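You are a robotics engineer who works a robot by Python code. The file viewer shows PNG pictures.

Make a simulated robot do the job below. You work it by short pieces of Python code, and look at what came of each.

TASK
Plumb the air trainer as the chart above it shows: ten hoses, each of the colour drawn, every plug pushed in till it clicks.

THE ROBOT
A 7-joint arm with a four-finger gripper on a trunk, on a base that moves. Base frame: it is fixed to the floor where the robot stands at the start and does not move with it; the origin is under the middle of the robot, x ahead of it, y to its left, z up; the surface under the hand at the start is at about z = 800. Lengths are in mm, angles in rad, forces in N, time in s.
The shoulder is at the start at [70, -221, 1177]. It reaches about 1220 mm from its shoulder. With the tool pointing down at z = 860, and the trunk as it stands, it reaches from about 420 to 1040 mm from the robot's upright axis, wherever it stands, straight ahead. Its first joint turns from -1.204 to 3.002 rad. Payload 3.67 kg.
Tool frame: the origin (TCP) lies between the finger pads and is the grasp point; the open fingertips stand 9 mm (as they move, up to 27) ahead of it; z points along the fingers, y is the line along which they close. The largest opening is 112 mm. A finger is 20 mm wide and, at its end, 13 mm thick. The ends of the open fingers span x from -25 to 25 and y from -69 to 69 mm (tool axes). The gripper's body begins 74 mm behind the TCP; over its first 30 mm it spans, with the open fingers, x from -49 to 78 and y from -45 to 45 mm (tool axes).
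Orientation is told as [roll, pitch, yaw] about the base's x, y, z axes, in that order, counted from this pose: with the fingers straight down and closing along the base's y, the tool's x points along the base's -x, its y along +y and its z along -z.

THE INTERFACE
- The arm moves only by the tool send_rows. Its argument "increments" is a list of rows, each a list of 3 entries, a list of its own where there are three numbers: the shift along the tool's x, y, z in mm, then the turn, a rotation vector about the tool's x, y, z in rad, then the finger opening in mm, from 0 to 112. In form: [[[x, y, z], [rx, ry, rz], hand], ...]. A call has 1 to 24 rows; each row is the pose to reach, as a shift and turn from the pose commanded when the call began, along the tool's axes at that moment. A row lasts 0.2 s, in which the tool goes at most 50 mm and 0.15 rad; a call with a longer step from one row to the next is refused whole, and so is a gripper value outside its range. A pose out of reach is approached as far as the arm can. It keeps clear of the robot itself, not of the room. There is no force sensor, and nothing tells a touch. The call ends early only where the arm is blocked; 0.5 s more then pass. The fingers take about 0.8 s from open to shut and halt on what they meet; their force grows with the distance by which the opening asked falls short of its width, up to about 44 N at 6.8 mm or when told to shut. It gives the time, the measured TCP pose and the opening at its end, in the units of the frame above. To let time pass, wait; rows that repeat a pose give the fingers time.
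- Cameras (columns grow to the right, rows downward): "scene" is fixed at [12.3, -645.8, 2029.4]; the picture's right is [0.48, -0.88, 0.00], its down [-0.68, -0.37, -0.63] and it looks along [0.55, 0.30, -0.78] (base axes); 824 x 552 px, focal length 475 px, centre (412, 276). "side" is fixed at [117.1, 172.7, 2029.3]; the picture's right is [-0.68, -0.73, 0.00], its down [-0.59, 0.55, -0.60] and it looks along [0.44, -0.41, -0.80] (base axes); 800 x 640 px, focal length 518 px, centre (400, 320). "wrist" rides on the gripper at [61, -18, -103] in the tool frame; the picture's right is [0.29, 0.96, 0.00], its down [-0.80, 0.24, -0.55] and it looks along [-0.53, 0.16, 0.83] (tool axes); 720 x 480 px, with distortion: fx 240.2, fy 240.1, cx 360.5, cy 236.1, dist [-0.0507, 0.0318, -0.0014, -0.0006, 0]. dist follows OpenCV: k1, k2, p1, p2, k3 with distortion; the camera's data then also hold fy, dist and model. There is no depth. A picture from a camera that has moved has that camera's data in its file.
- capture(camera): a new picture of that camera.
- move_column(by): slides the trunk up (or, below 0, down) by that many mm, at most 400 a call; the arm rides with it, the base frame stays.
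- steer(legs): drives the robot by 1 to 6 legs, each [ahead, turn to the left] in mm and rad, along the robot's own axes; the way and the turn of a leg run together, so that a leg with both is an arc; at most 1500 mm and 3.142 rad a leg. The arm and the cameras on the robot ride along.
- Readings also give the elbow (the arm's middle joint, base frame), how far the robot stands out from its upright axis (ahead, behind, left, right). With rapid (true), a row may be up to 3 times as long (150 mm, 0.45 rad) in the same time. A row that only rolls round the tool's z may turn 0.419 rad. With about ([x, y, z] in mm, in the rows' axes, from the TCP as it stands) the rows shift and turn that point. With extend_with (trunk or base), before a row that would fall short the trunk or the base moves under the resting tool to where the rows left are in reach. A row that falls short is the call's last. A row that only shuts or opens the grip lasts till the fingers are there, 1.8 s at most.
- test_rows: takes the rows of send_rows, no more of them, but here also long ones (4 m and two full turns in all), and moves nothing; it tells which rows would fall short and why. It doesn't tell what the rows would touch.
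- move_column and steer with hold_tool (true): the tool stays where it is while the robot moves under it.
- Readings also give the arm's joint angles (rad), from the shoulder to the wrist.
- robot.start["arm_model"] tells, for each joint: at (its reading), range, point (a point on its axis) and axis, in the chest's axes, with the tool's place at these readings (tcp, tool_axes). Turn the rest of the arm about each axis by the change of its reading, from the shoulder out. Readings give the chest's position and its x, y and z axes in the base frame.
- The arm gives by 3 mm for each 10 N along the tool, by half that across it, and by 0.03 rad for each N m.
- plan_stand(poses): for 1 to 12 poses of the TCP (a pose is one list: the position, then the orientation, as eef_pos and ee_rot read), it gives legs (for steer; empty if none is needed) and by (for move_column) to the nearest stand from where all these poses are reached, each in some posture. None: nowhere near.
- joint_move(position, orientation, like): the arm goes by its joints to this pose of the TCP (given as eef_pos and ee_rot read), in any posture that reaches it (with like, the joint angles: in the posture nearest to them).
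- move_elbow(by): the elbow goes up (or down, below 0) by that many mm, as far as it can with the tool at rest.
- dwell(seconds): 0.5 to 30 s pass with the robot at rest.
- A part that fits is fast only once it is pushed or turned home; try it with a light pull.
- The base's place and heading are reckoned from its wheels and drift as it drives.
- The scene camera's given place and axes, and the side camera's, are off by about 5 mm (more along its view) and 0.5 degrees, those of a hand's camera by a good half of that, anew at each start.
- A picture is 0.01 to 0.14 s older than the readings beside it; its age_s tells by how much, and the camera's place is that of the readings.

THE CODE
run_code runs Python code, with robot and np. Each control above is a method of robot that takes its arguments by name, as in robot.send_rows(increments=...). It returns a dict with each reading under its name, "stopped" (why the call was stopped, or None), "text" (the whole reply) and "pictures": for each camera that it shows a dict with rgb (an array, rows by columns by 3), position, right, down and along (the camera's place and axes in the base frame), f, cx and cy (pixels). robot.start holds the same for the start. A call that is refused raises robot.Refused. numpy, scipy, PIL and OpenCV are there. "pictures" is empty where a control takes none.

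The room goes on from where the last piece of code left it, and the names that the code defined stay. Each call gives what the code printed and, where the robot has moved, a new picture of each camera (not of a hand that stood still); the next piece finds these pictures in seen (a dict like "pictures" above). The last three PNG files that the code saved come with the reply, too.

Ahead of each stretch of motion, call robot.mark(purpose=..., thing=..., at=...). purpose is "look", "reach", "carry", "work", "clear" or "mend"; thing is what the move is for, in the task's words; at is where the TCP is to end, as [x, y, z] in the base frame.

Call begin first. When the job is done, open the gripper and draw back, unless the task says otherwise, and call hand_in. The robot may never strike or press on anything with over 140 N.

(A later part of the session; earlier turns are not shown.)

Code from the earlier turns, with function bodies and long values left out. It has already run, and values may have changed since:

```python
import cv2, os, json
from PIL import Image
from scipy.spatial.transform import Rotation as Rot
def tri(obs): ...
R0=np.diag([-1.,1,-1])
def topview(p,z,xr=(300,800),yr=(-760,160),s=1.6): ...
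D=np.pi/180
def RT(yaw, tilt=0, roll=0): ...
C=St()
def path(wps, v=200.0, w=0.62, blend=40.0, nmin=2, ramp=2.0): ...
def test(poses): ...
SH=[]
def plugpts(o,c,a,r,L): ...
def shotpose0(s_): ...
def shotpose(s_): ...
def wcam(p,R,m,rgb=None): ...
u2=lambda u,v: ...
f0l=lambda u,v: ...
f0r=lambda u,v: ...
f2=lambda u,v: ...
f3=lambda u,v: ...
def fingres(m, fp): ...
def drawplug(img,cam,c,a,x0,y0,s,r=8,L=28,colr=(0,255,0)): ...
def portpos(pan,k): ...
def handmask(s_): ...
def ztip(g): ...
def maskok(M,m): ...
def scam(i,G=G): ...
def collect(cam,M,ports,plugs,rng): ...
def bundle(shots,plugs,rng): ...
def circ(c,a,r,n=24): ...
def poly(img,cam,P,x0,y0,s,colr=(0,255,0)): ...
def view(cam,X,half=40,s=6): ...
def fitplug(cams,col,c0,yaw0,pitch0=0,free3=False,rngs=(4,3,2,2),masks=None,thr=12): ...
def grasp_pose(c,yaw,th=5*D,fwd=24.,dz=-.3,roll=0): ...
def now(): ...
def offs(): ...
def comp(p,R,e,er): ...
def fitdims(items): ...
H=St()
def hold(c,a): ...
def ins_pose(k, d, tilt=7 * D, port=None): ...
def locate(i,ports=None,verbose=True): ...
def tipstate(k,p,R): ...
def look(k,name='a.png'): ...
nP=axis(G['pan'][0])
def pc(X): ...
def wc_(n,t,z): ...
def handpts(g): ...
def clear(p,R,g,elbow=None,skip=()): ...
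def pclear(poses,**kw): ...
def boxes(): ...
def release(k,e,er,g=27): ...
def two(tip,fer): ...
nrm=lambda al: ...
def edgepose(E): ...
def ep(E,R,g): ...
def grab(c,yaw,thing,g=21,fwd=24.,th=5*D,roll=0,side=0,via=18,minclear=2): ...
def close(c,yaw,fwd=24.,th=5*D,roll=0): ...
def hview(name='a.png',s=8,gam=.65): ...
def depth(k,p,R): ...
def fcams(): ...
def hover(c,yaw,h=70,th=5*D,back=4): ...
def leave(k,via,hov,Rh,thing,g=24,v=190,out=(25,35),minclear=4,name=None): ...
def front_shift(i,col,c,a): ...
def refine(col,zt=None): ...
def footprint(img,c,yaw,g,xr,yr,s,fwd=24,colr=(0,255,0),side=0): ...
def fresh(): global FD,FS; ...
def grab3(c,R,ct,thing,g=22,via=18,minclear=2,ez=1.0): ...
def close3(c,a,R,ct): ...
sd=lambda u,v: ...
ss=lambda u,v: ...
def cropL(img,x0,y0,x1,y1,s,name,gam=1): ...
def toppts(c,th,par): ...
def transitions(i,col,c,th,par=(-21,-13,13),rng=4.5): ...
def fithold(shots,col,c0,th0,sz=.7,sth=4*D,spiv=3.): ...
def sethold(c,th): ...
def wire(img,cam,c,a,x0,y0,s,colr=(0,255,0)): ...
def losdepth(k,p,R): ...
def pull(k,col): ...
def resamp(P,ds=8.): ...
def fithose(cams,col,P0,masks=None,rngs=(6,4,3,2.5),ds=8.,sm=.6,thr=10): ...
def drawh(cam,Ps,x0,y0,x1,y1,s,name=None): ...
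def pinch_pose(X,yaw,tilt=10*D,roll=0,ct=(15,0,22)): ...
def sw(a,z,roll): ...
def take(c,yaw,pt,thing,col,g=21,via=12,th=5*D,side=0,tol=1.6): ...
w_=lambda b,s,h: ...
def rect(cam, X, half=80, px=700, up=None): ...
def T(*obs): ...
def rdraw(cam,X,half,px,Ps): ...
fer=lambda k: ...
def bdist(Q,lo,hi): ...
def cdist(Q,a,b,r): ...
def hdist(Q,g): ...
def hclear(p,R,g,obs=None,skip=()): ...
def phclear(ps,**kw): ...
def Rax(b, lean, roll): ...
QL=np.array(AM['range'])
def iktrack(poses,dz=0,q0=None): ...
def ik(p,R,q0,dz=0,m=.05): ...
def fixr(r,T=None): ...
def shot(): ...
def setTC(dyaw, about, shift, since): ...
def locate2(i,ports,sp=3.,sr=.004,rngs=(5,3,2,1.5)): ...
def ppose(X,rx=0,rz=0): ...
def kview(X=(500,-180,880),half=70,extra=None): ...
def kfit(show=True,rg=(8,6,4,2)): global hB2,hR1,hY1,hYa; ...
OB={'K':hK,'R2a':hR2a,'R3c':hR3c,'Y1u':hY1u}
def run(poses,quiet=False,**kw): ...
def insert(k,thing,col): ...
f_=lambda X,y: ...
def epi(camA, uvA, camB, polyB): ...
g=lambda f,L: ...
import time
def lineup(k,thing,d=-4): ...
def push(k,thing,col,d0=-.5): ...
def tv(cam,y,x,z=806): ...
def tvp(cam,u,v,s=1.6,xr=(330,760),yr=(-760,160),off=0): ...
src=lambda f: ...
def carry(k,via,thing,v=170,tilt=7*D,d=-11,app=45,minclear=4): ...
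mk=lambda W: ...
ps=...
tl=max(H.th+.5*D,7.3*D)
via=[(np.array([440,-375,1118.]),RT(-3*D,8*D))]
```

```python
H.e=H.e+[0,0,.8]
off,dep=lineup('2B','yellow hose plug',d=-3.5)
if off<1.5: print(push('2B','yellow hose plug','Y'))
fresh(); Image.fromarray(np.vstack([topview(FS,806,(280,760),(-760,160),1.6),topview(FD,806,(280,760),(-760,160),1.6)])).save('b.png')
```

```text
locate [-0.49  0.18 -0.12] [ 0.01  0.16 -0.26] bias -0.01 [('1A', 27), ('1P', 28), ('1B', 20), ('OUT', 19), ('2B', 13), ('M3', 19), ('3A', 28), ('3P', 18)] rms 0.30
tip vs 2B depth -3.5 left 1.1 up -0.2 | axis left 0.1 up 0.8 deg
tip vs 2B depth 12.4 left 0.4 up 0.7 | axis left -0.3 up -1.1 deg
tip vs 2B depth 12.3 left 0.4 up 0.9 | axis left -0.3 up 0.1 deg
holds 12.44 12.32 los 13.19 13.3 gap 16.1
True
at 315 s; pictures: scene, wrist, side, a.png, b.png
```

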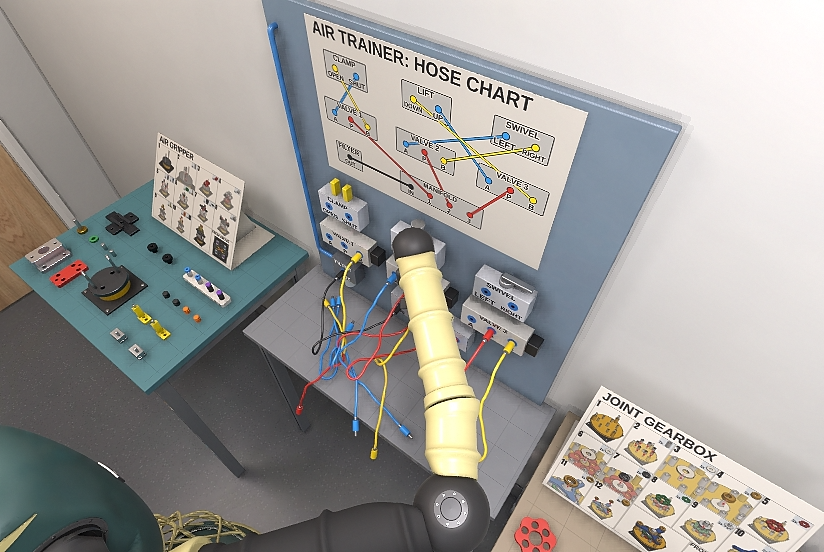

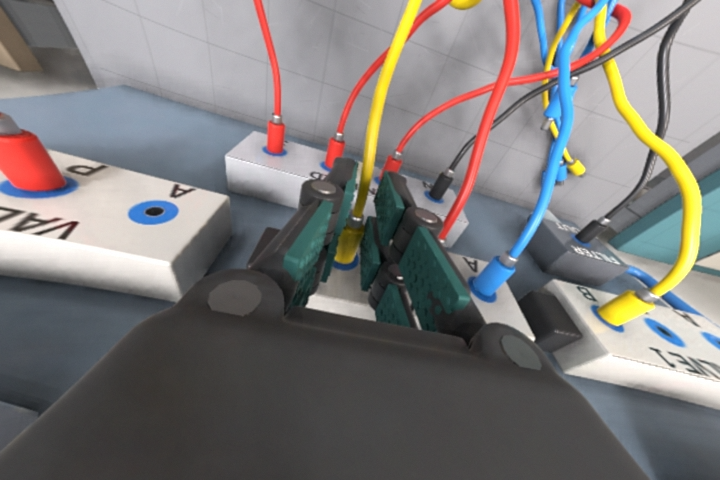

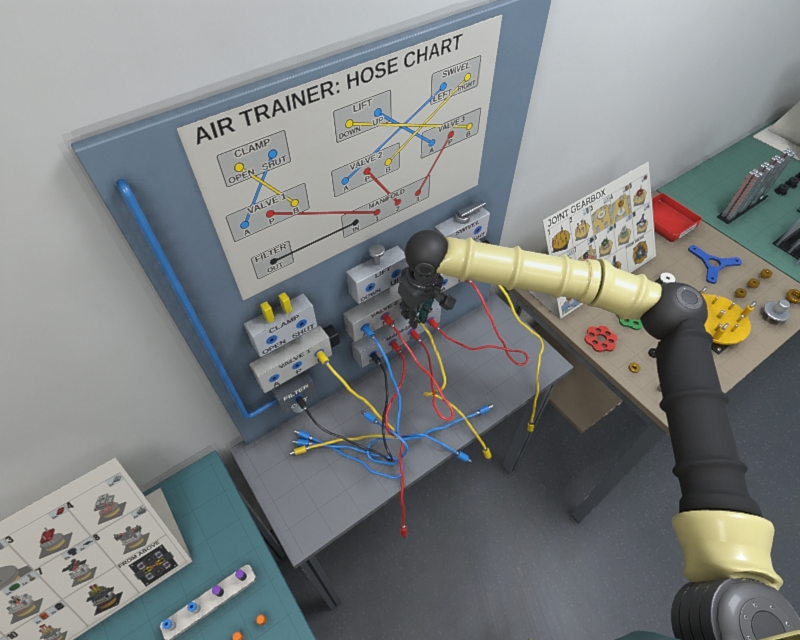

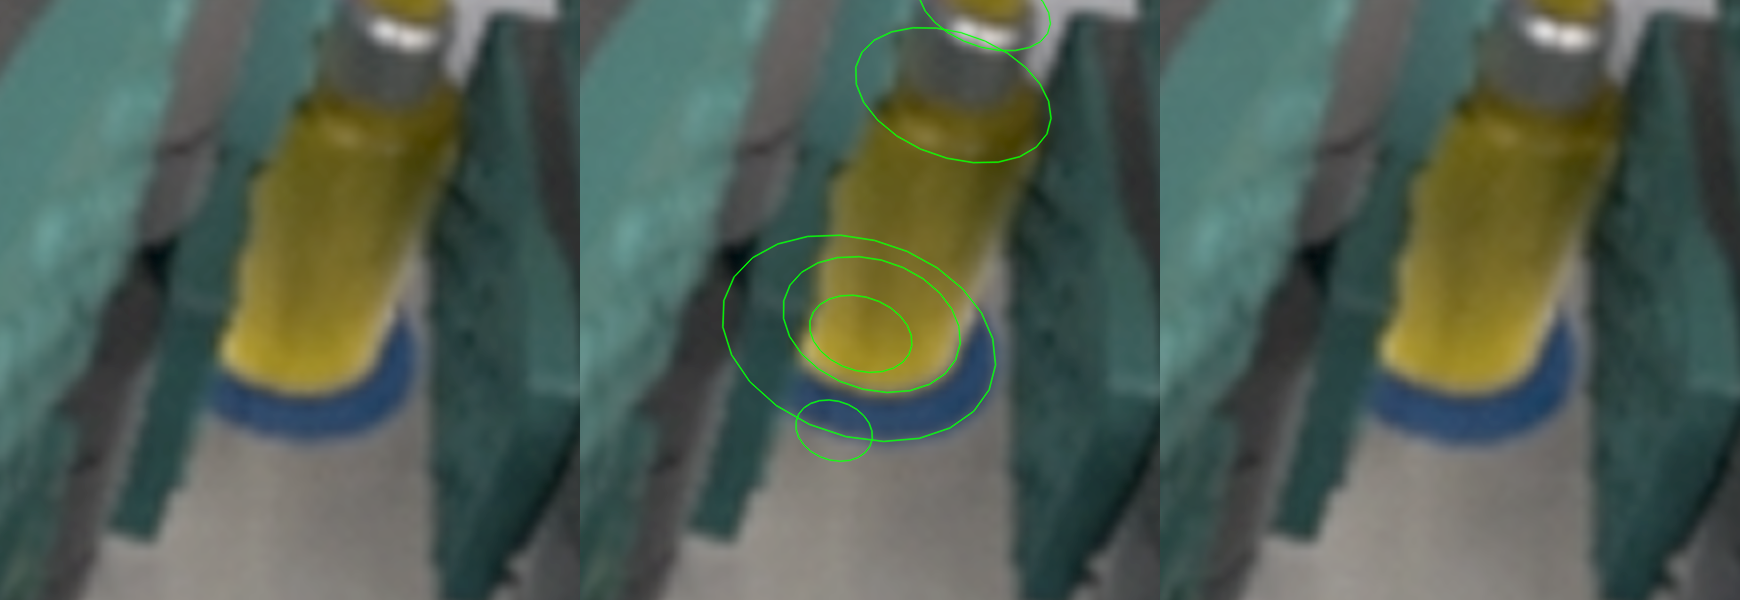

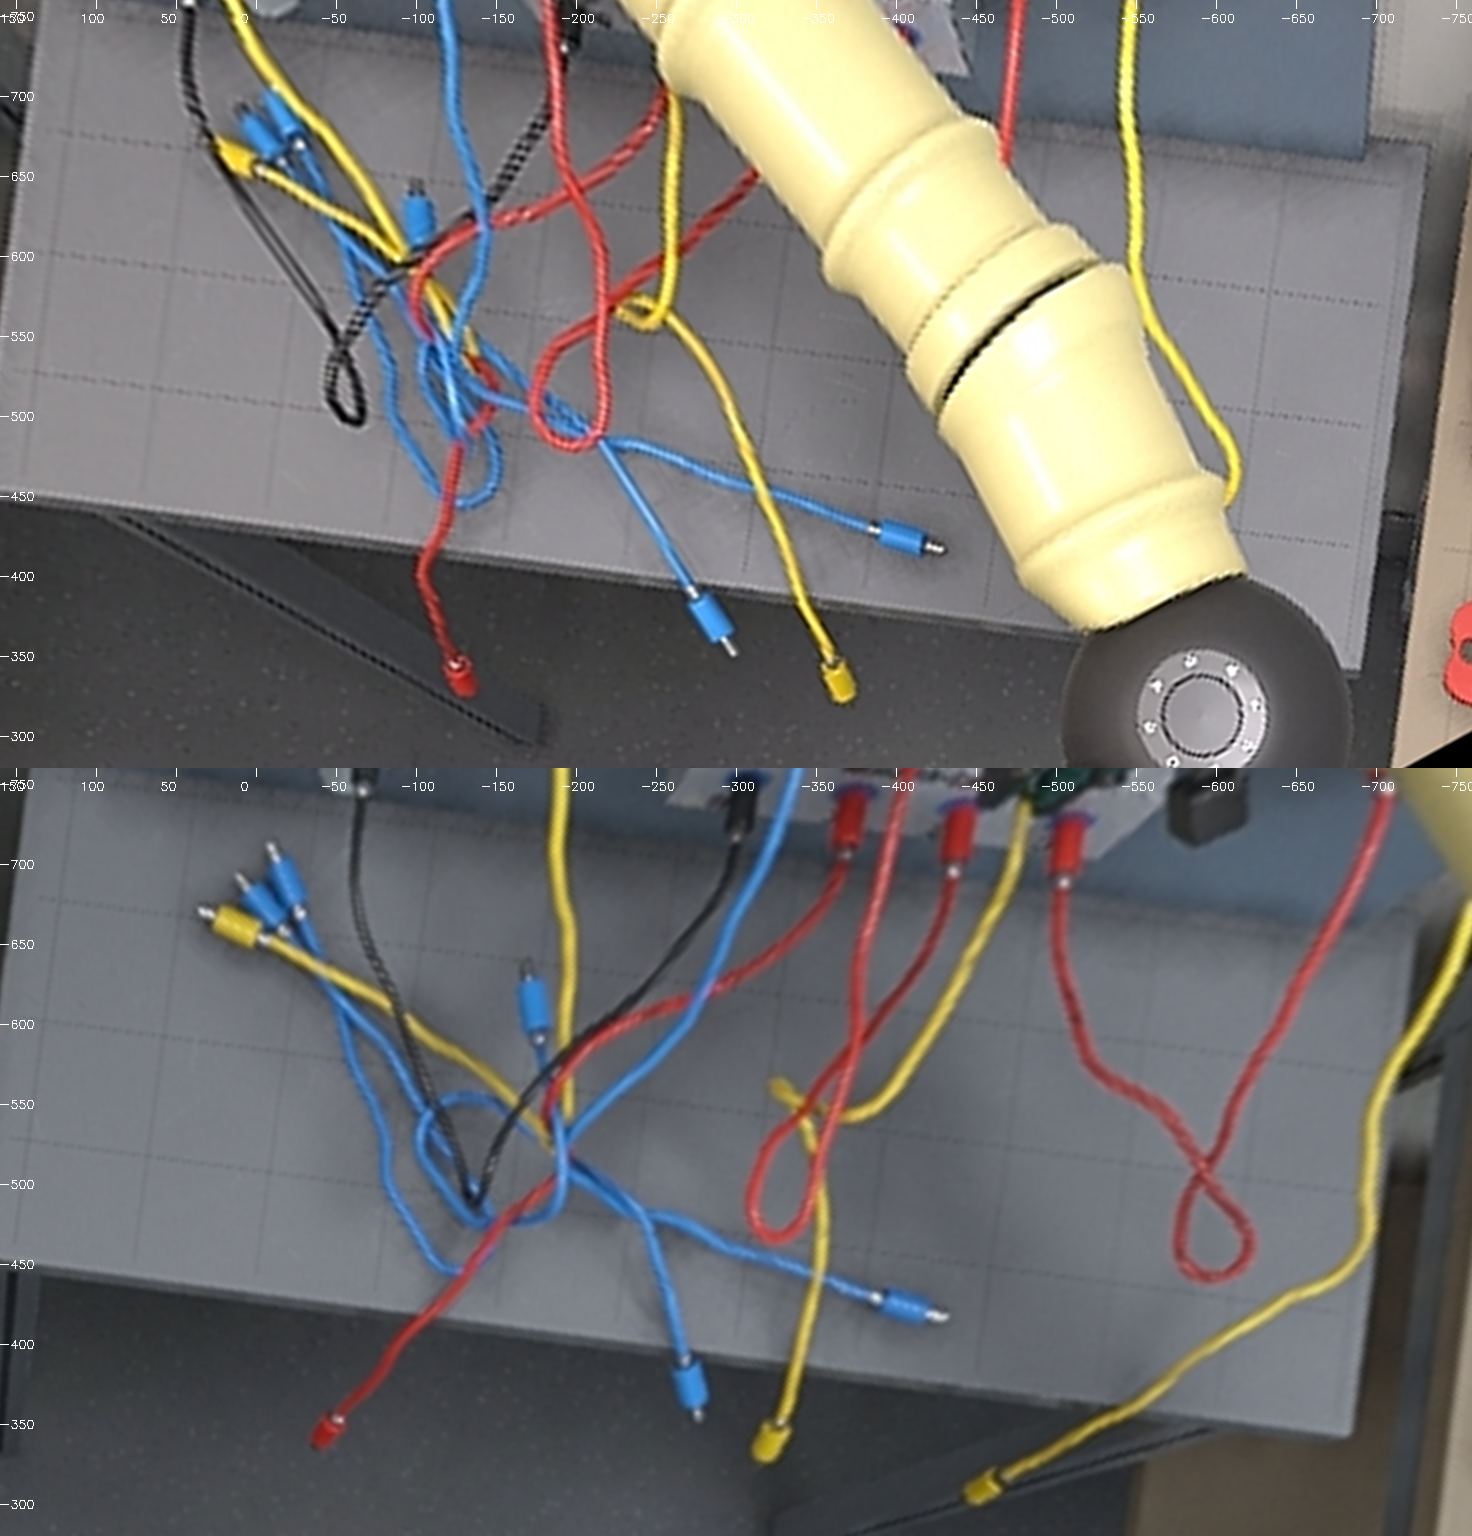

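```python
print([(i,s['last']['time']) for i,s in enumerate(SH)][-12:])
K=np.array([520,-150,870.]); iA=len(SH)-4; iB=[i for i,s in enumerate(SH) if abs(s['last']['time']-295.4)<.2][0]; iC=[i for i,s in enumerate(SH) if abs(s['last']['time']-240.6)<.2][0]
cs=[FS,FD,scam(iA),scam(iB),scam(iC),scam(69)]
ims=[]
for cm in cs:
    im=rect(cm,K,120,620)[0].copy()
    for u in range(0,620,50):
        cv2.line(im,(u,0),(u,6),(255,255,255),1); cv2.line(im,(0,u),(6,u),(255,255,255),1)
        if u%100==0: cv2.putText(im,str(u),(u+2,18),0,.4,(255,255,255),1); cv2.putText(im,str(u),(8,u+4),0,.4,(255,255,255),1)
    ims.append(im)
Image.fromarray(np.vstack([np.hstack(ims[:3]),np.hstack(ims[3:])])).save('a.png'); print(iA,iB,iC, np.round(OB['K'][::4]).tolist())
```

```text
[(123, 282.4), (124, 283.5), (125, 289.9), (126, 291.2), (127, 292.0), (128, 295.4), (129, 297.4), (130, 306.9), (131, 311.0), (132, 312.5), (133, 313.9), (134, 314.9)]
131 128 106 [[646.0, -240.0, 946.0], [614.0, -235.0, 944.0], [587.0, -216.0, 942.0], [562.0, -197.0, 939.0], [541.0, -172.0, 942.0], [519.0, -148.0, 946.0], [495.0, -129.0, 944.0], [470.0, -116.0, 945.0], [451.0, -108.0, 925.0], [475.0, -104.0, 902.0], [512.0, -91.0, 904.0], [539.0, -76.0, 912.0], [566.0, -62.0, 927.0], [594.0, -47.0, 932.0], [623.0, -37.0, 942.0], [655.0, -37.0, 946.0]]
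at 315 s; pictures: a.png
```

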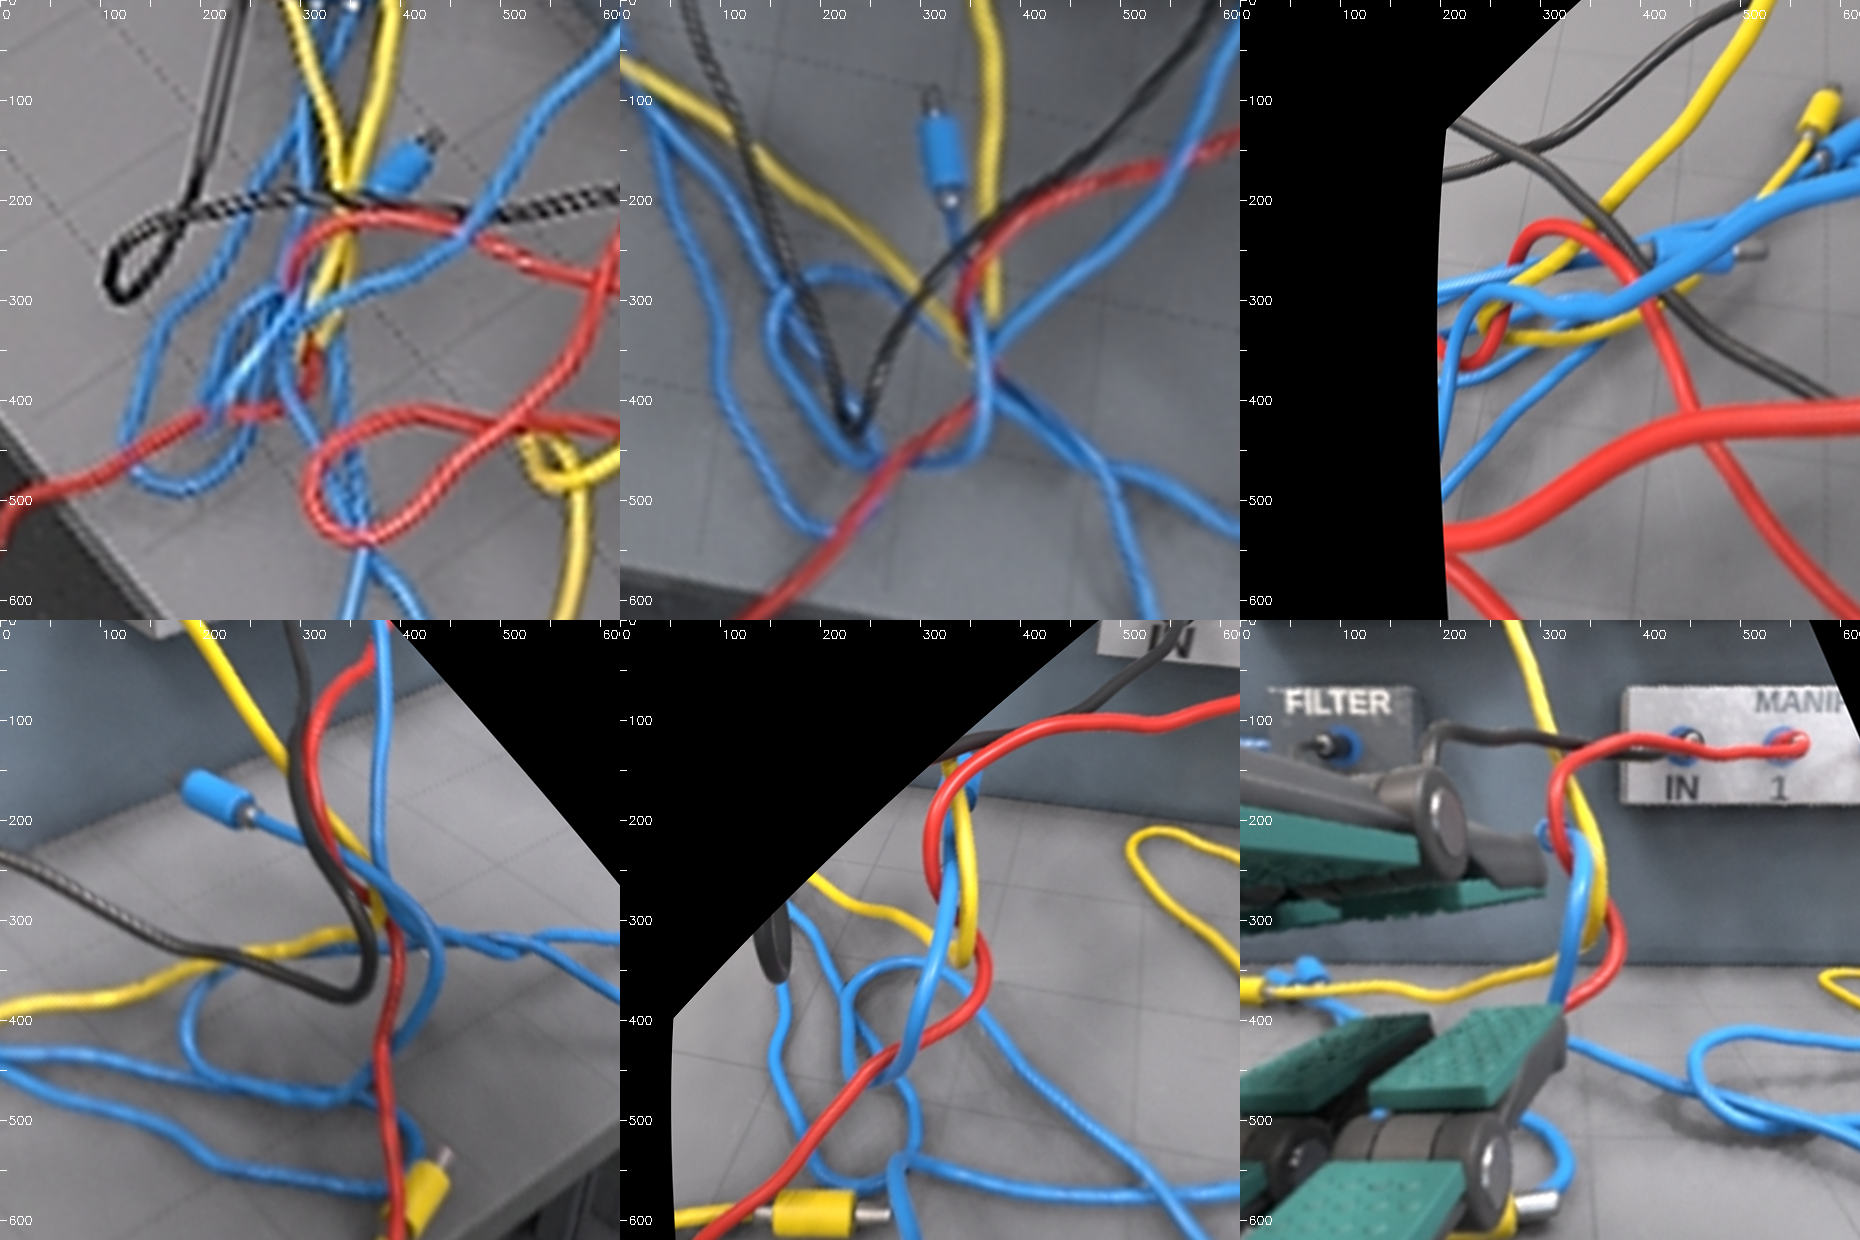

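```python
F=[rect(cm,K,120,620)[1] for cm in cs]
def pl(j,pts): return [np.array(F[j](*u)).ravel() for u in pts]
def match(jA,A,jB,B,n=60):
    # monotone epipolar matching of two image polylines
    rs=lambda P,n:(lambda P,s:np.stack([np.interp(np.linspace(0,s[-1],n),s,P[:,k]) for k in(0,1)],1))(np.array(P),np.r_[0,np.cumsum(np.linalg.norm(np.diff(np.array(P),axis=0),axis=1))])
    a=rs(pl(jA,A),n//2); b=rs(pl(jB,B),n*2); Cc=np.zeros((len(a),len(b))); XX=np.zeros((len(a),len(b),3))
    for i,u in enumerate(a):
        for j,v in enumerate(b):
            X,r=tri([(cs[jA],u),(cs[jB],v)]); Cc[i,j]=r[0]**2; XX[i,j]=X
    Dp=Cc.copy(); bk=np.zeros(Cc.shape,int)
    for i in range(1,len(a)):
        for j in range(len(b)):
            t=Dp[i-1,:j+1]+.02*((XX[i-1,:j+1]-XX[i,j])**2).sum(1); bk[i,j]=t.argmin(); Dp[i,j]=Cc[i,j]+t.min()
    j=Dp[-1].argmin(); out=[]
    for i in range(len(a)-1,-1,-1): out.append(XX[i,j]); j=bk[i,j]
    return np.array(out[::-1])
R1p=match(4,[(430,103),(370,125),(325,175),(310,230),(318,275),(350,315),(365,355),(350,395),(300,420),(250,447),(200,505),(150,570)],3,[(372,40),(330,85),(312,150),(318,210),(345,260),(385,300),(397,340),(392,390),(383,440),(388,510),(397,600)])
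B2p=match(4,[(338,195),(330,260),(315,335),(297,400),(283,448),(260,462),(232,450),(228,390),(250,352),(290,340),(335,360),(385,430),(450,495),(520,555)],3,[(250,198),(300,220),(370,265),(420,310),(437,350),(420,405),(380,445),(335,478),(260,470),(205,450),(187,410),(200,365),(240,340),(330,328),(440,320),(520,325),(550,335)])
Y1p=match(4,[(330,145),(340,200),(350,260),(350,310),(342,345),(320,335),(290,305),(230,285),(190,255)],3,[(250,90),(285,145),(330,200),(370,245),(380,285),(360,312),(290,328),(200,345),(120,375),(10,385)])
for P in(R1p,B2p,Y1p): print(np.round(P).astype(int).tolist())
```

```text
[[542, -188, 948], [540, -182, 946], [536, -176, 944], [532, -170, 944], [530, -165, 939], [529, -160, 933], [523, -156, 930], [521, -154, 925], [519, -153, 919], [515, -151, 915], [511, -152, 910], [509, -153, 905], [507, -154, 900], [506, -157, 895], [505, -161, 889], [505, -166, 883], [501, -169, 878], [499, -172, 869], [494, -170, 862], [489, -166, 856], [483, -158, 854], [477, -150, 854], [473, -143, 852], [468, -136, 851], [463, -130, 846], [457, -124, 842], [451, -119, 837], [445, -114, 832], [439, -108, 827], [433, -103, 821]]
[[550, -158, 902], [541, -158, 901], [528, -158, 901], [515, -158, 900], [503, -158, 900], [492, -157, 899], [481, -156, 896], [470, -155, 894], [463, -153, 888], [461, -151, 877], [461, -148, 862], [455, -141, 864], [451, -135, 872], [451, -132, 877], [452, -131, 882], [456, -134, 904], [461, -137, 904], [465, -142, 901], [471, -147, 897], [475, -153, 891], [480, -159, 884], [478, -165, 880], [470, -171, 881], [459, -177, 883], [452, -182, 882], [447, -189, 880], [443, -197, 874], [444, -206, 864], [448, -217, 852], [452, -230, 839]]
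[[536, -155, 933], [533, -156, 930], [532, -157, 928], [529, -158, 925], [527, -159, 922], [524, -160, 919], [520, -161, 915], [517, -162, 912], [513, -164, 908], [510, -165, 905], [505, -166, 901], [502, -166, 894], [500, -166, 888], [502, -165, 876], [503, -161, 871], [510, -155, 868], [519, -150, 863], [529, -144, 859], [537, -139, 855], [544, -133, 852], [550, -127, 850], [556, -120, 847], [561, -114, 843], [568, -108, 839], [575, -102, 835], [584, -97, 830], [591, -92, 828], [594, -88, 828], [598, -84, 828], [602, -80, 827]]
at 315 s; pictures: none, as the robot has not moved
```

```python
MK=lambda i: handmask(SH[i])
now_c=[FS,FD,scam(131),scam(130)]; now_m=[None,None,MK(131),MK(130)]
old_c=[scam(128),scam(106),scam(69)]; old_m=[MK(128),MK(106),MK(69)]
R1=np.vstack([fer('M1'),fer('M1')-nP*25,(585,-262,947),(560,-222,948),R1p[::3],(428,-108,815),(405,-90,795),(385,-62,765)])
R1=fithose(now_c+old_c[:1],'R',R1,masks=now_m+old_m[:1],rngs=(8,6,4,3,2.5))
Y1=np.vstack([fer('1B'),fer('1B')-nP*30-[0,0,10],(590,-125,1030),(565,-140,975),Y1p[::3],(635,-40,815),(655,-8,810)])
Y1=fithose(now_c+old_c,'Y',Y1,masks=now_m+old_m,rngs=(8,6,4,3,2.5))
B2=np.array([(552,-152,902),(500,-158,900),(470,-160,893),(460,-158,872),(465,-150,845),(475,-132,820),(495,-113,810),(528,-102,810),(550,-115,808),(550,-145,805),(525,-182,810),(485,-218,820),(440,-248,820),(395,-272,812)])
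B2=fithose(now_c,'B',B2,masks=now_m,rngs=(7,5,4,3,2.5))
B3=np.array([fer('2A'),fer('2A')-nP*30-[0,0,8],(570,-220,1030),(530,-205,975),(495,-185,920),(485,-172,870),(490,-185,835),(490,-215,815),(480,-250,806),(455,-320,804),(432,-385,808)])
B3=fithose(now_c,'B',B3,masks=now_m,rngs=(8,6,4,3,2.5))
for P in(R1,Y1,B2,B3): print(np.round(P[::2]).astype(int).tolist())
ims=[rdraw(cm,K,130,620,[R1,Y1,B2,B3]) for cm in now_c+old_c[:2]]
Image.fromarray(np.vstack([np.hstack(ims[:3]),np.hstack(ims[3:])])).save('a.png')
```

```text
hose R N 60 seen [43, 34, 34, 17, 37] len 465
hose Y N 65 seen [54, 60, 57, 7, 47, 25, 63] len 507
hose B N 63 seen [30, 57, 23, 30] len 524
hose B N 68 seen [59, 64, 36, 25] len 544
[[634, -303, 948], [622, -299, 947], [610, -293, 945], [599, -283, 943], [589, -272, 941], [580, -258, 940], [572, -244, 939], [564, -230, 939], [558, -215, 941], [553, -200, 943], [547, -186, 942], [539, -172, 940], [529, -160, 935], [518, -153, 927], [510, -150, 914], [506, -155, 900], [502, -165, 886], [496, -171, 873], [490, -168, 859], [484, -159, 847], [477, -146, 837], [466, -134, 830], [456, -126, 824], [448, -119, 818], [439, -113, 811], [427, -107, 802], [415, -100, 792], [404, -93, 781], [398, -85, 769], [395, -75, 755]]
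[[660, -114, 1073], [645, -112, 1070], [632, -113, 1064], [619, -115, 1055], [608, -117, 1045], [597, -120, 1034], [588, -124, 1022], [580, -131, 1010], [574, -137, 997], [567, -142, 984], [560, -146, 970], [551, -149, 957], [542, -151, 945], [533, -156, 932], [523, -161, 920], [512, -164, 909], [503, -166, 896], [503, -165, 882], [509, -162, 870], [521, -156, 860], [535, -149, 851], [549, -141, 845], [560, -131, 840], [570, -121, 834], [579, -110, 827], [589, -99, 824], [600, -85, 824], [610, -72, 823], [618, -58, 820], [626, -45, 817], [635, -32, 815], [644, -19, 812], [652, -6, 810]]
[[551, -152, 908], [535, -151, 905], [520, -155, 903], [504, -161, 902], [487, -164, 900], [471, -164, 895], [462, -161, 885], [461, -158, 869], [462, -153, 852], [464, -146, 837], [469, -137, 825], [479, -128, 815], [492, -120, 808], [506, -112, 804], [521, -104, 803], [535, -103, 804], [548, -111, 804], [555, -125, 801], [556, -142, 797], [550, -159, 793], [538, -173, 792], [524, -184, 793], [511, -195, 798], [501, -205, 808], [490, -214, 820], [478, -224, 830], [464, -232, 835], [450, -240, 832], [436, -248, 826], [422, -255, 817], [409, -262, 809], [396, -268, 801]]
[[645, -231, 1073], [630, -229, 1069], [616, -227, 1063], [603, -225, 1054], [591, -223, 1044], [581, -219, 1033], [571, -215, 1022], [561, -214, 1009], [553, -213, 996], [545, -212, 982], [536, -208, 968], [528, -202, 954], [520, -193, 942], [513, -183, 931], [505, -174, 920], [498, -167, 908], [491, -165, 894], [487, -169, 879], [487, -175, 864], [490, -180, 848], [494, -188, 834], [497, -198, 822], [496, -211, 812], [490, -225, 806], [483, -241, 805], [476, -257, 808], [469, -271, 812], [461, -285, 814], [456, -300, 813], [453, -316, 812], [449, -331, 810], [443, -347, 808], [438, -362, 806], [433, -377, 805]]
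at 315 s; pictures: a.png
```

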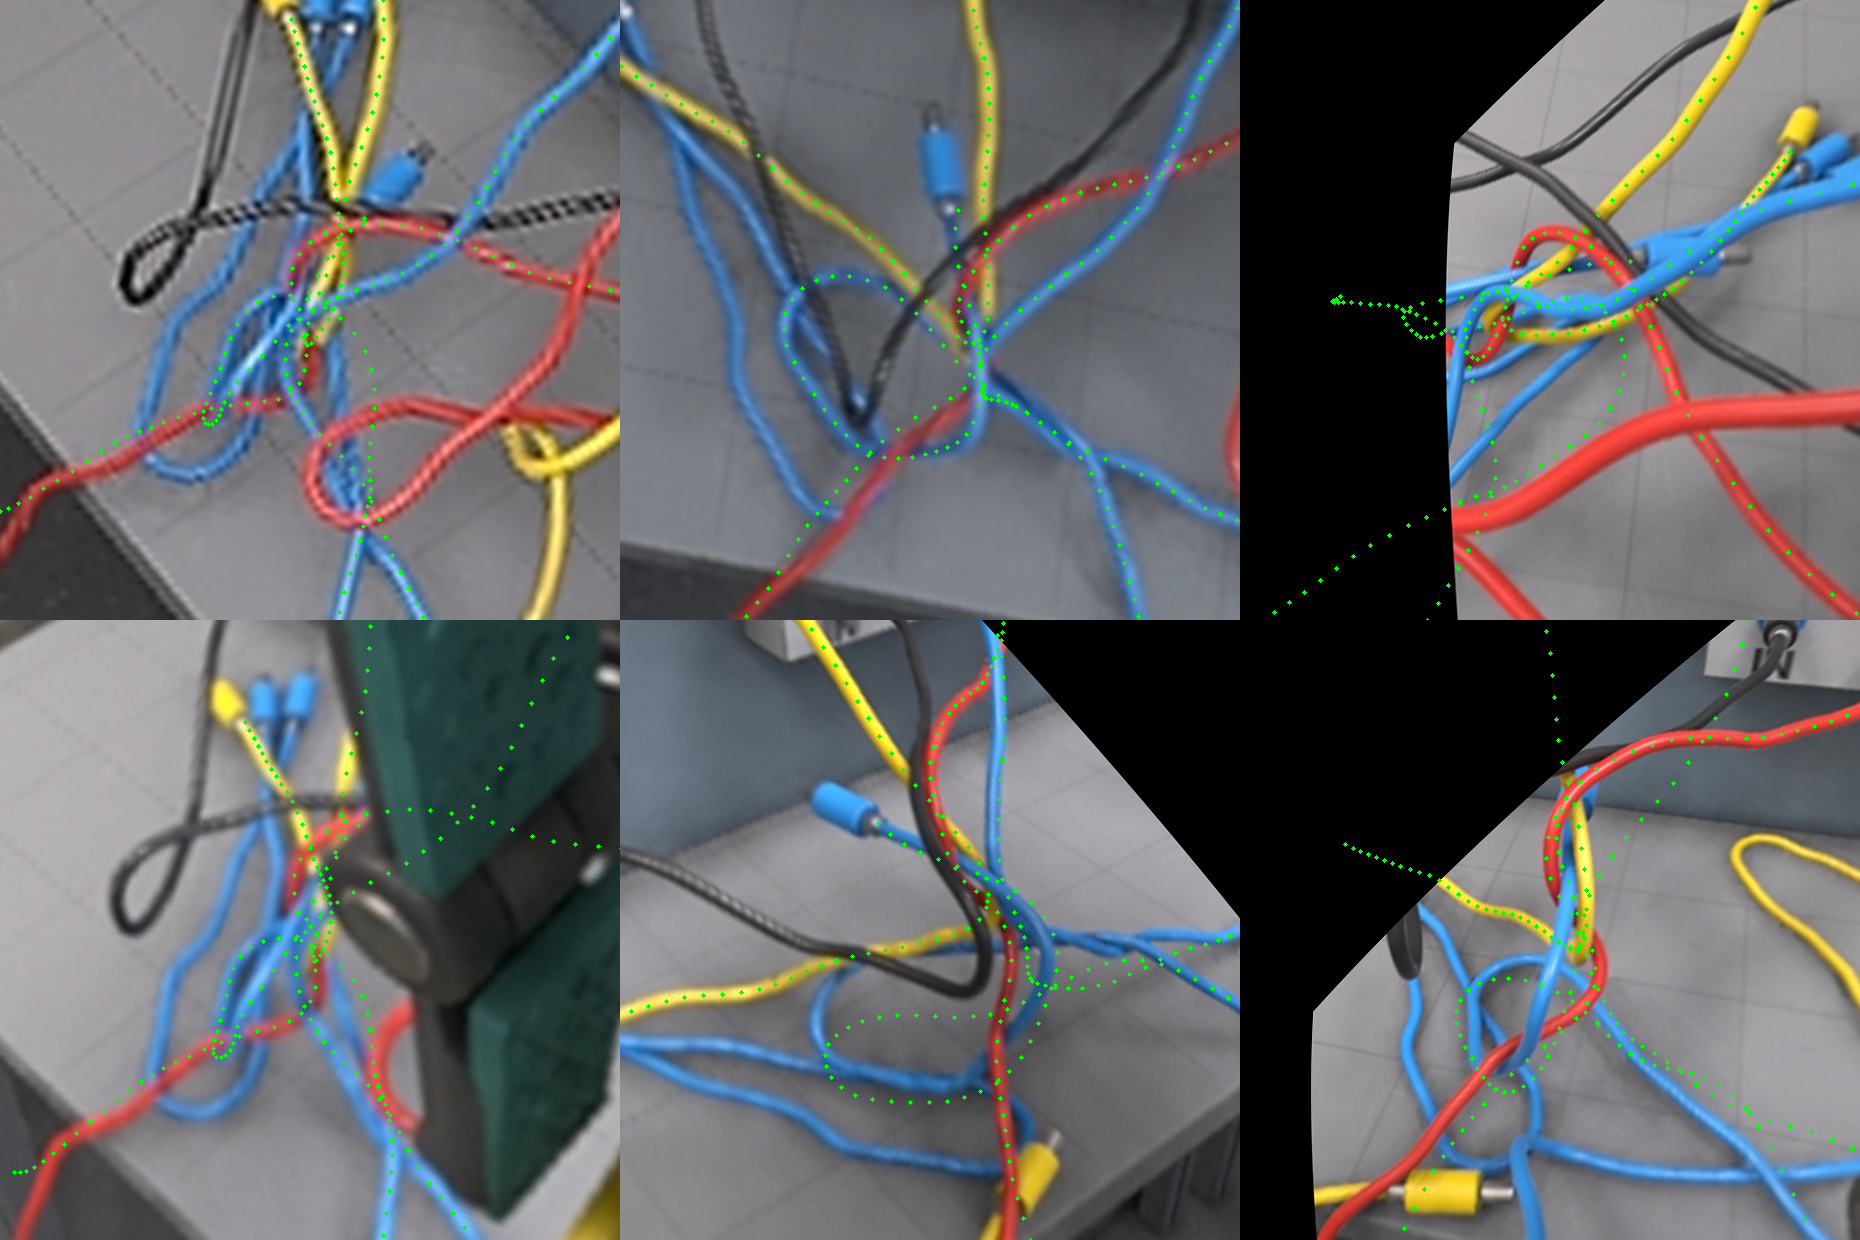

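```python
for k in('Y1u',): OB.pop(k,None)
OB.update(R1=R1,Y1=Y1,B3=B3)
Y2=np.array([fer('2B'),fer('2B')-nP*30-[0,0,8],(560,-332,1025),(520,-325,975),(495,-315,935),(505,-295,905),(515,-300,880),(490,-320,850),(440,-330,820),(390,-335,805),(360,-340,785)])
Y2=fithose([FS,FD],'Y',Y2,rngs=(10,8,6,4,3)); OB['Y2']=Y2; print(np.round(Y2[::4]).astype(int).tolist())
XP=np.array([467,-162.5,889.]); CTP=np.array([-15,0,20.])
def kp(X,yaw=11,tilt=60,roll=0):
    R=Rot.from_euler('z',yaw*D).as_matrix()@Rot.from_euler('y',-tilt*D).as_matrix()@R0@Rot.from_euler('z',roll*D).as_matrix(); return np.array(X,float)-R@CTP,R
pK,RK=kp(XP); print(pK,RK,[ (k,hclear(pK,RK,14,{k:OB[k]})) for k in OB],clear(pK,RK,14))
hov=pK-RK[:,2]*45
via=[(np.array([500,-300,1135.]),RT(-3*D,15*D)),(np.array([385,-190,1060.]),RT(8*D,45*D))]
p,R=comp(*ins_pose('2B',H.home,H.tilt),H.e,H.er)
ps=path([(p-nP*25+[0,0,35],R,27)]+[(a,b,20) for a,b in via]+[(hov,RK,20)],v=190); print(len(ps),pclear(ps[2:]),phclear(ps[2:]))
test(ps+[(pK,RK,14),(*kp([400,-170,885]),3),(*kp([415,-95,875],-40),3),(*kp([340,-60,875],-40),3)])
```

```text
hose Y N 59 seen [52, 42] len 458
[[617, -323, 1107], [592, -333, 1079], [568, -337, 1052], [544, -331, 1030], [519, -323, 1010], [497, -315, 983], [494, -308, 950], [505, -301, 918], [501, -305, 899], [485, -314, 888], [465, -321, 875], [445, -326, 861], [423, -333, 840], [400, -338, 814], [378, -343, 787]]
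[ 442.64 -167.24  886.01] [[-0.49 -0.19  0.85]
 [-0.1   0.98  0.17]
 [-0.87  0.   -0.5 ]] [('K', (28.5, 'knuckle', 'K')), ('R2', (40.6, 'body', 'R2')), ('R3', (244.9, 'body', 'R3')), ('R1', (21.3, 'tip', 'R1')), ('Y1', (20.7, 'tip', 'Y1')), ('B3', (9.8, 'tip', 'B3')), ('Y2', (114.1, 'knuckle', 'Y2'))] (179.6, 'tip', 'plugIN')
14 (55.8, 'tip', 'plug2B', 0) (24.6, 'tip', 'Y2', 0)
would fall short: row 10, 11, 12, 13, 14, 15, 16, 17, 18 (row 10: joint 4 at its end (1 is at the shoulder); short by 22.0 mm and 0.052 rad; another posture of the arm reaches the last pose; with extend_with the robot looks for a place from which the rows are in reach)
at 315 s; pictures: scene, wrist, side
```

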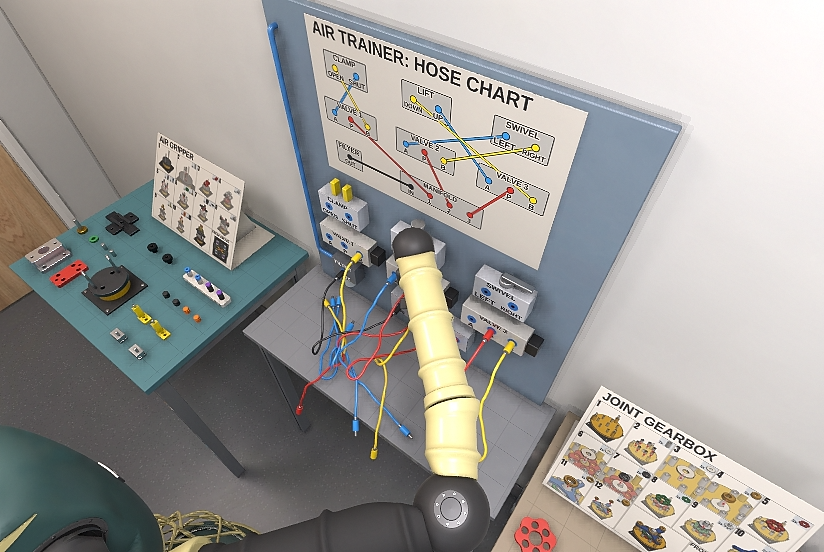

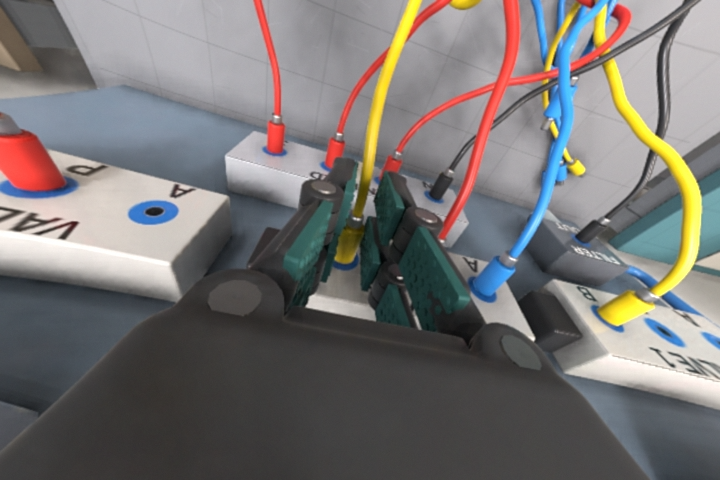

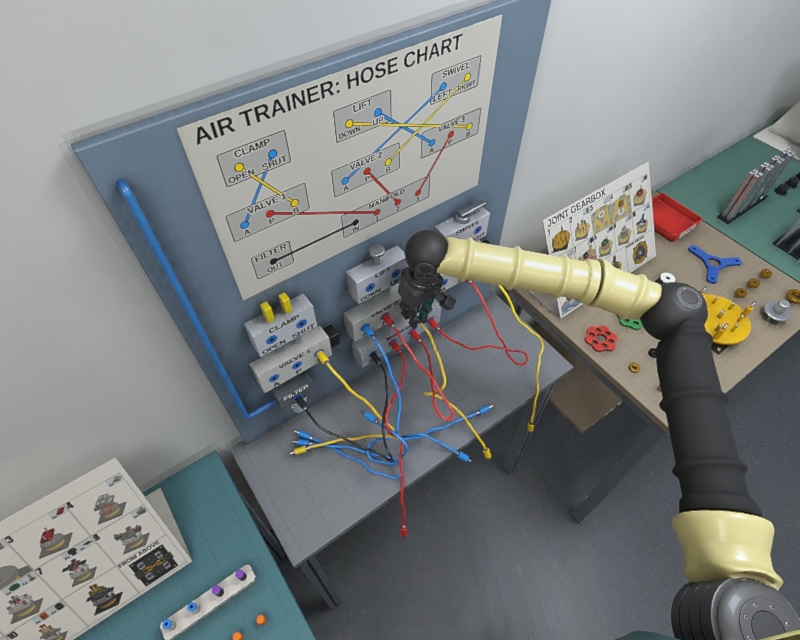

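```python
CH=(np.array(C.last['chest position']),np.array(C.last['chest axes']))
seq=[(np.array([500,-300,1135.]),RT(-3*D,15*D)),(np.array([410,-200,1030.]),RT(8*D,40*D)),(hov,RK),(pK,RK),kp([400,-170,885]),kp([415,-95,875],-40),kp([340,-60,875],-40),kp([360,-170,880],0)]
for dz in(120,190):
    print(dz)
    for (q,e),(p,R) in zip(iktrack(seq,dz),seq): print(np.round(p),np.round(q,2),round(e,1))
```

```text
120
[ 500. -300. 1135.] [ 1.66  1.09  1.55  2.04 -1.73 -1.46  1.02] 0.0
[ 410. -200. 1030.] [ 1.39  1.11  1.48  2.43 -2.5  -1.25  1.34] 0.0
[ 404. -175.  909.] [ 0.21  0.91  2.52  2.32 -2.81 -1.03  0.79] 65.4
[ 443. -167.  886.] [ 0.22  0.84  2.52  2.22 -2.81 -0.98  0.72] 63.4
[ 376. -175.  882.] [ 0.15  0.93  2.52  2.33 -2.81 -0.99  0.79] 78.3
[396. -79. 872.] [ 1.51  0.27  0.88  2.07 -2.47 -1.96  2.71] 0.0
[321. -44. 872.] [ 1.57  0.08  0.78  2.14 -2.27 -1.96  2.95] 4.4
[ 335. -170.  877.] [ 1.84 -0.02  0.26  2.39 -2.81 -1.61  2.95] 46.8
190
[ 500. -300. 1135.] [ 1.57  1.09  1.5   2.04 -1.83 -1.37  1.04] 0.0
[ 410. -200. 1030.] [ 1.27  1.09  1.43  2.37 -2.66 -1.19  1.38] 0.0
[ 404. -175.  909.] [ 0.13  0.88  2.52  2.21 -2.81 -0.88  0.71] 79.7
[ 443. -167.  886.] [ 0.15  0.8   2.52  2.1  -2.81 -0.83  0.65] 75.3
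[ 376. -175.  882.] [ 0.07  0.89  2.52  2.21 -2.81 -0.84  0.7 ] 91.2
[396. -79. 872.] [ 1.35  0.29  0.9   1.97 -2.61 -1.96  2.65] 0.0
[321. -44. 872.] [ 1.44  0.07  0.74  2.04 -2.37 -1.96  2.95] 0.0
[ 335. -170.  877.] [ 1.7  -0.04  0.23  2.27 -2.81 -1.62  2.95] 53.8
at 315 s; pictures: none, as the robot has not moved
```

```python
XP=np.array([467,-162.5,889.]); CTP=np.array([-15,0,19.])
for tl in(25,32,40):
    pK,RK=kp(XP,8,tl); print(tl,np.round(pK),[(hclear(pK,RK,14,{k:OB[k]})) for k in('K','R2','R1','Y1','B3')])
    seq=[(np.array([500,-300,1135.]),RT(-3*D,15*D)),(np.array([430,-185,1030.]),RT(8*D,tl*D)),(pK-RK[:,2]*40,RK),(pK,RK),kp([400,-170,885],8,tl),kp([415,-95,875],-40,tl),kp([340,-60,875],-40,tl),kp([380,-170,880],0,tl)]
    for (q,e),(p,R) in zip(iktrack(seq,0),seq): print('  ',np.round(p),np.round(q,2),round(e,1),hclear(p,R,14))
```

```text
25 [ 446. -166.  900.] [(16.0, 'prox', 'K'), (26.2, 'body', 'R2'), (17.0, 'tip', 'R1'), (19.2, 'tip', 'Y1'), (5.9, 'tip', 'B3')]
   [ 500. -300. 1135.] [ 1.79  1.06  1.62  1.99 -1.59 -1.61  0.98] 0.0 (69.1, 'tip', 'Y2')
   [ 430. -185. 1030.] [ 1.68  1.02  1.54  2.3  -1.89 -1.4   1.17] 0.0 (39.0, 'tip', 'R2')
   [ 429. -168.  936.] [ 1.55  0.98  1.46  2.3  -2.07 -1.33  1.25] 0.0 (28.3, 'knuckle', 'K')
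   [ 446. -166.  900.] [ 1.51  0.96  1.44  2.25 -2.13 -1.29  1.25] 0.0 (5.9, 'tip', 'B3')
   [ 379. -173.  896.] [ 1.49  1.02  1.42  2.39 -2.19 -1.33  1.33] 0.0 (50.7, 'body', 'R2')
   [398. -81. 886.] [ 1.43  0.63  1.49  2.21 -2.1  -1.79  2.26] 0.0 (37.6, 'tip', 'K')
   [323. -46. 886.] [ 1.4   0.55  1.49  2.32 -2.08 -1.89  2.44] 0.0 (104.0, 'tip', 'R1')
   [ 358. -170.  891.] [ 1.45  0.99  1.44  2.43 -2.23 -1.43  1.51] 0.0 (74.8, 'body', 'R2')
32 [ 444. -166.  897.] [(20.3, 'prox', 'K'), (26.3, 'body', 'R2'), (17.4, 'tip', 'R1'), (18.9, 'tip', 'Y1'), (5.8, 'tip', 'B3')]
   [ 500. -300. 1135.] [ 1.79  1.06  1.62  1.99 -1.59 -1.61  0.98] 0.0 (69.1, 'tip', 'Y2')
   [ 430. -185. 1030.] [ 1.64  1.05  1.56  2.36 -2.03 -1.37  1.22] 0.0 (38.0, 'tip', 'R2')
   [ 423. -169.  931.] [ 1.5   1.01  1.48  2.36 -2.25 -1.31  1.31] 0.0 (32.2, 'knuckle', 'K')
   [ 444. -166.  897.] [ 1.45  0.98  1.45  2.3  -2.31 -1.27  1.3 ] 0.0 (5.8, 'tip', 'B3')
   [ 377. -173.  893.] [ 1.43  1.04  1.43  2.44 -2.37 -1.32  1.38] 0.0 (58.6, 'body', 'R2')
   [398. -80. 883.] [ 1.35  0.6   1.53  2.22 -2.24 -1.93  2.26] 0.0 (38.9, 'tip', 'K')
   [323. -45. 883.] [ 1.42  0.49  1.41  2.33 -2.15 -1.96  2.5 ] 0.0 (105.0, 'tip', 'R1')
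   [ 357. -170.  888.] [ 1.71  0.94  1.1   2.46 -2.38 -1.31  1.69] 5.5 (79.6, 'tip', 'K')
40 [ 444. -166.  894.] [(23.9, 'knuckle', 'K'), (27.4, 'body', 'R2'), (18.1, 'tip', 'R1'), (18.8, 'tip', 'Y1'), (6.3, 'tip', 'B3')]
   [ 500. -300. 1135.] [ 1.79  1.06  1.62  1.99 -1.59 -1.61  0.98] 0.0 (69.1, 'tip', 'Y2')
   [ 430. -185. 1030.] [ 1.59  1.07  1.58  2.41 -2.21 -1.34  1.27] 0.0 (37.1, 'tip', 'R2')
   [ 418. -169.  925.] [ 1.42  1.04  1.48  2.41 -2.47 -1.3   1.38] 0.0 (34.0, 'tip', 'K')
   [ 444. -166.  894.] [ 1.39  1.    1.46  2.34 -2.52 -1.25  1.37] 0.0 (6.3, 'tip', 'B3')
   [ 377. -173.  890.] [ 1.96  0.88  0.76  2.46 -2.61 -1.09  1.8 ] 7.0 (63.9, 'tip', 'K')
   [397. -80. 880.] [ 1.74  0.45  1.07  2.23 -2.13 -1.71  2.54] 0.0 (39.3, 'tip', 'K')
   [322. -45. 880.] [ 1.7   0.35  1.11  2.33 -2.08 -1.82  2.71] 0.0 (106.2, 'tip', 'R1')
   [ 356. -170.  885.] [ 2.14  0.57  0.51  2.46 -2.61 -1.06  2.24] 21.9 (78.9, 'tip', 'K')
at 315 s; pictures: none, as the robot has not moved
```

```python
pK,RK=kp(XP,8,25); hov=pK-RK[:,2]*38
via=[(np.array([500,-295,1135.]),RT(-3*D,15*D)),(np.array([425,-182,1040.]),RT(8*D,25*D))]
leave('2B',via,hov,RK,'blue hose',g=20,name='yellow hose plug')
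cam=scam(len(SH)-1); fresh()
Image.fromarray(np.hstack([rect(cam,np.array([490,-158,880.]),75,760)[0],rdraw(cam,np.array([490,-158,880.]),75,760,[B2[:25],R1,Y1,B3])])).save('a.png')
```

```text
13 clearance (53.2, 'tip', 'plug2P', 0)
t 318.9 pos [ 430.57 -167.95  933.2 ] err [ 0.89 -0.21 -1.12] rot err deg [-0.12  0.12 -0.08] gap 20.0 stopped None q [1.541, 0.974, 1.464, 2.286, -2.082, -1.328, 1.244] elbow [ 183. -633. 1181.]
at 319 s; pictures: scene, wrist, side, a.png
```

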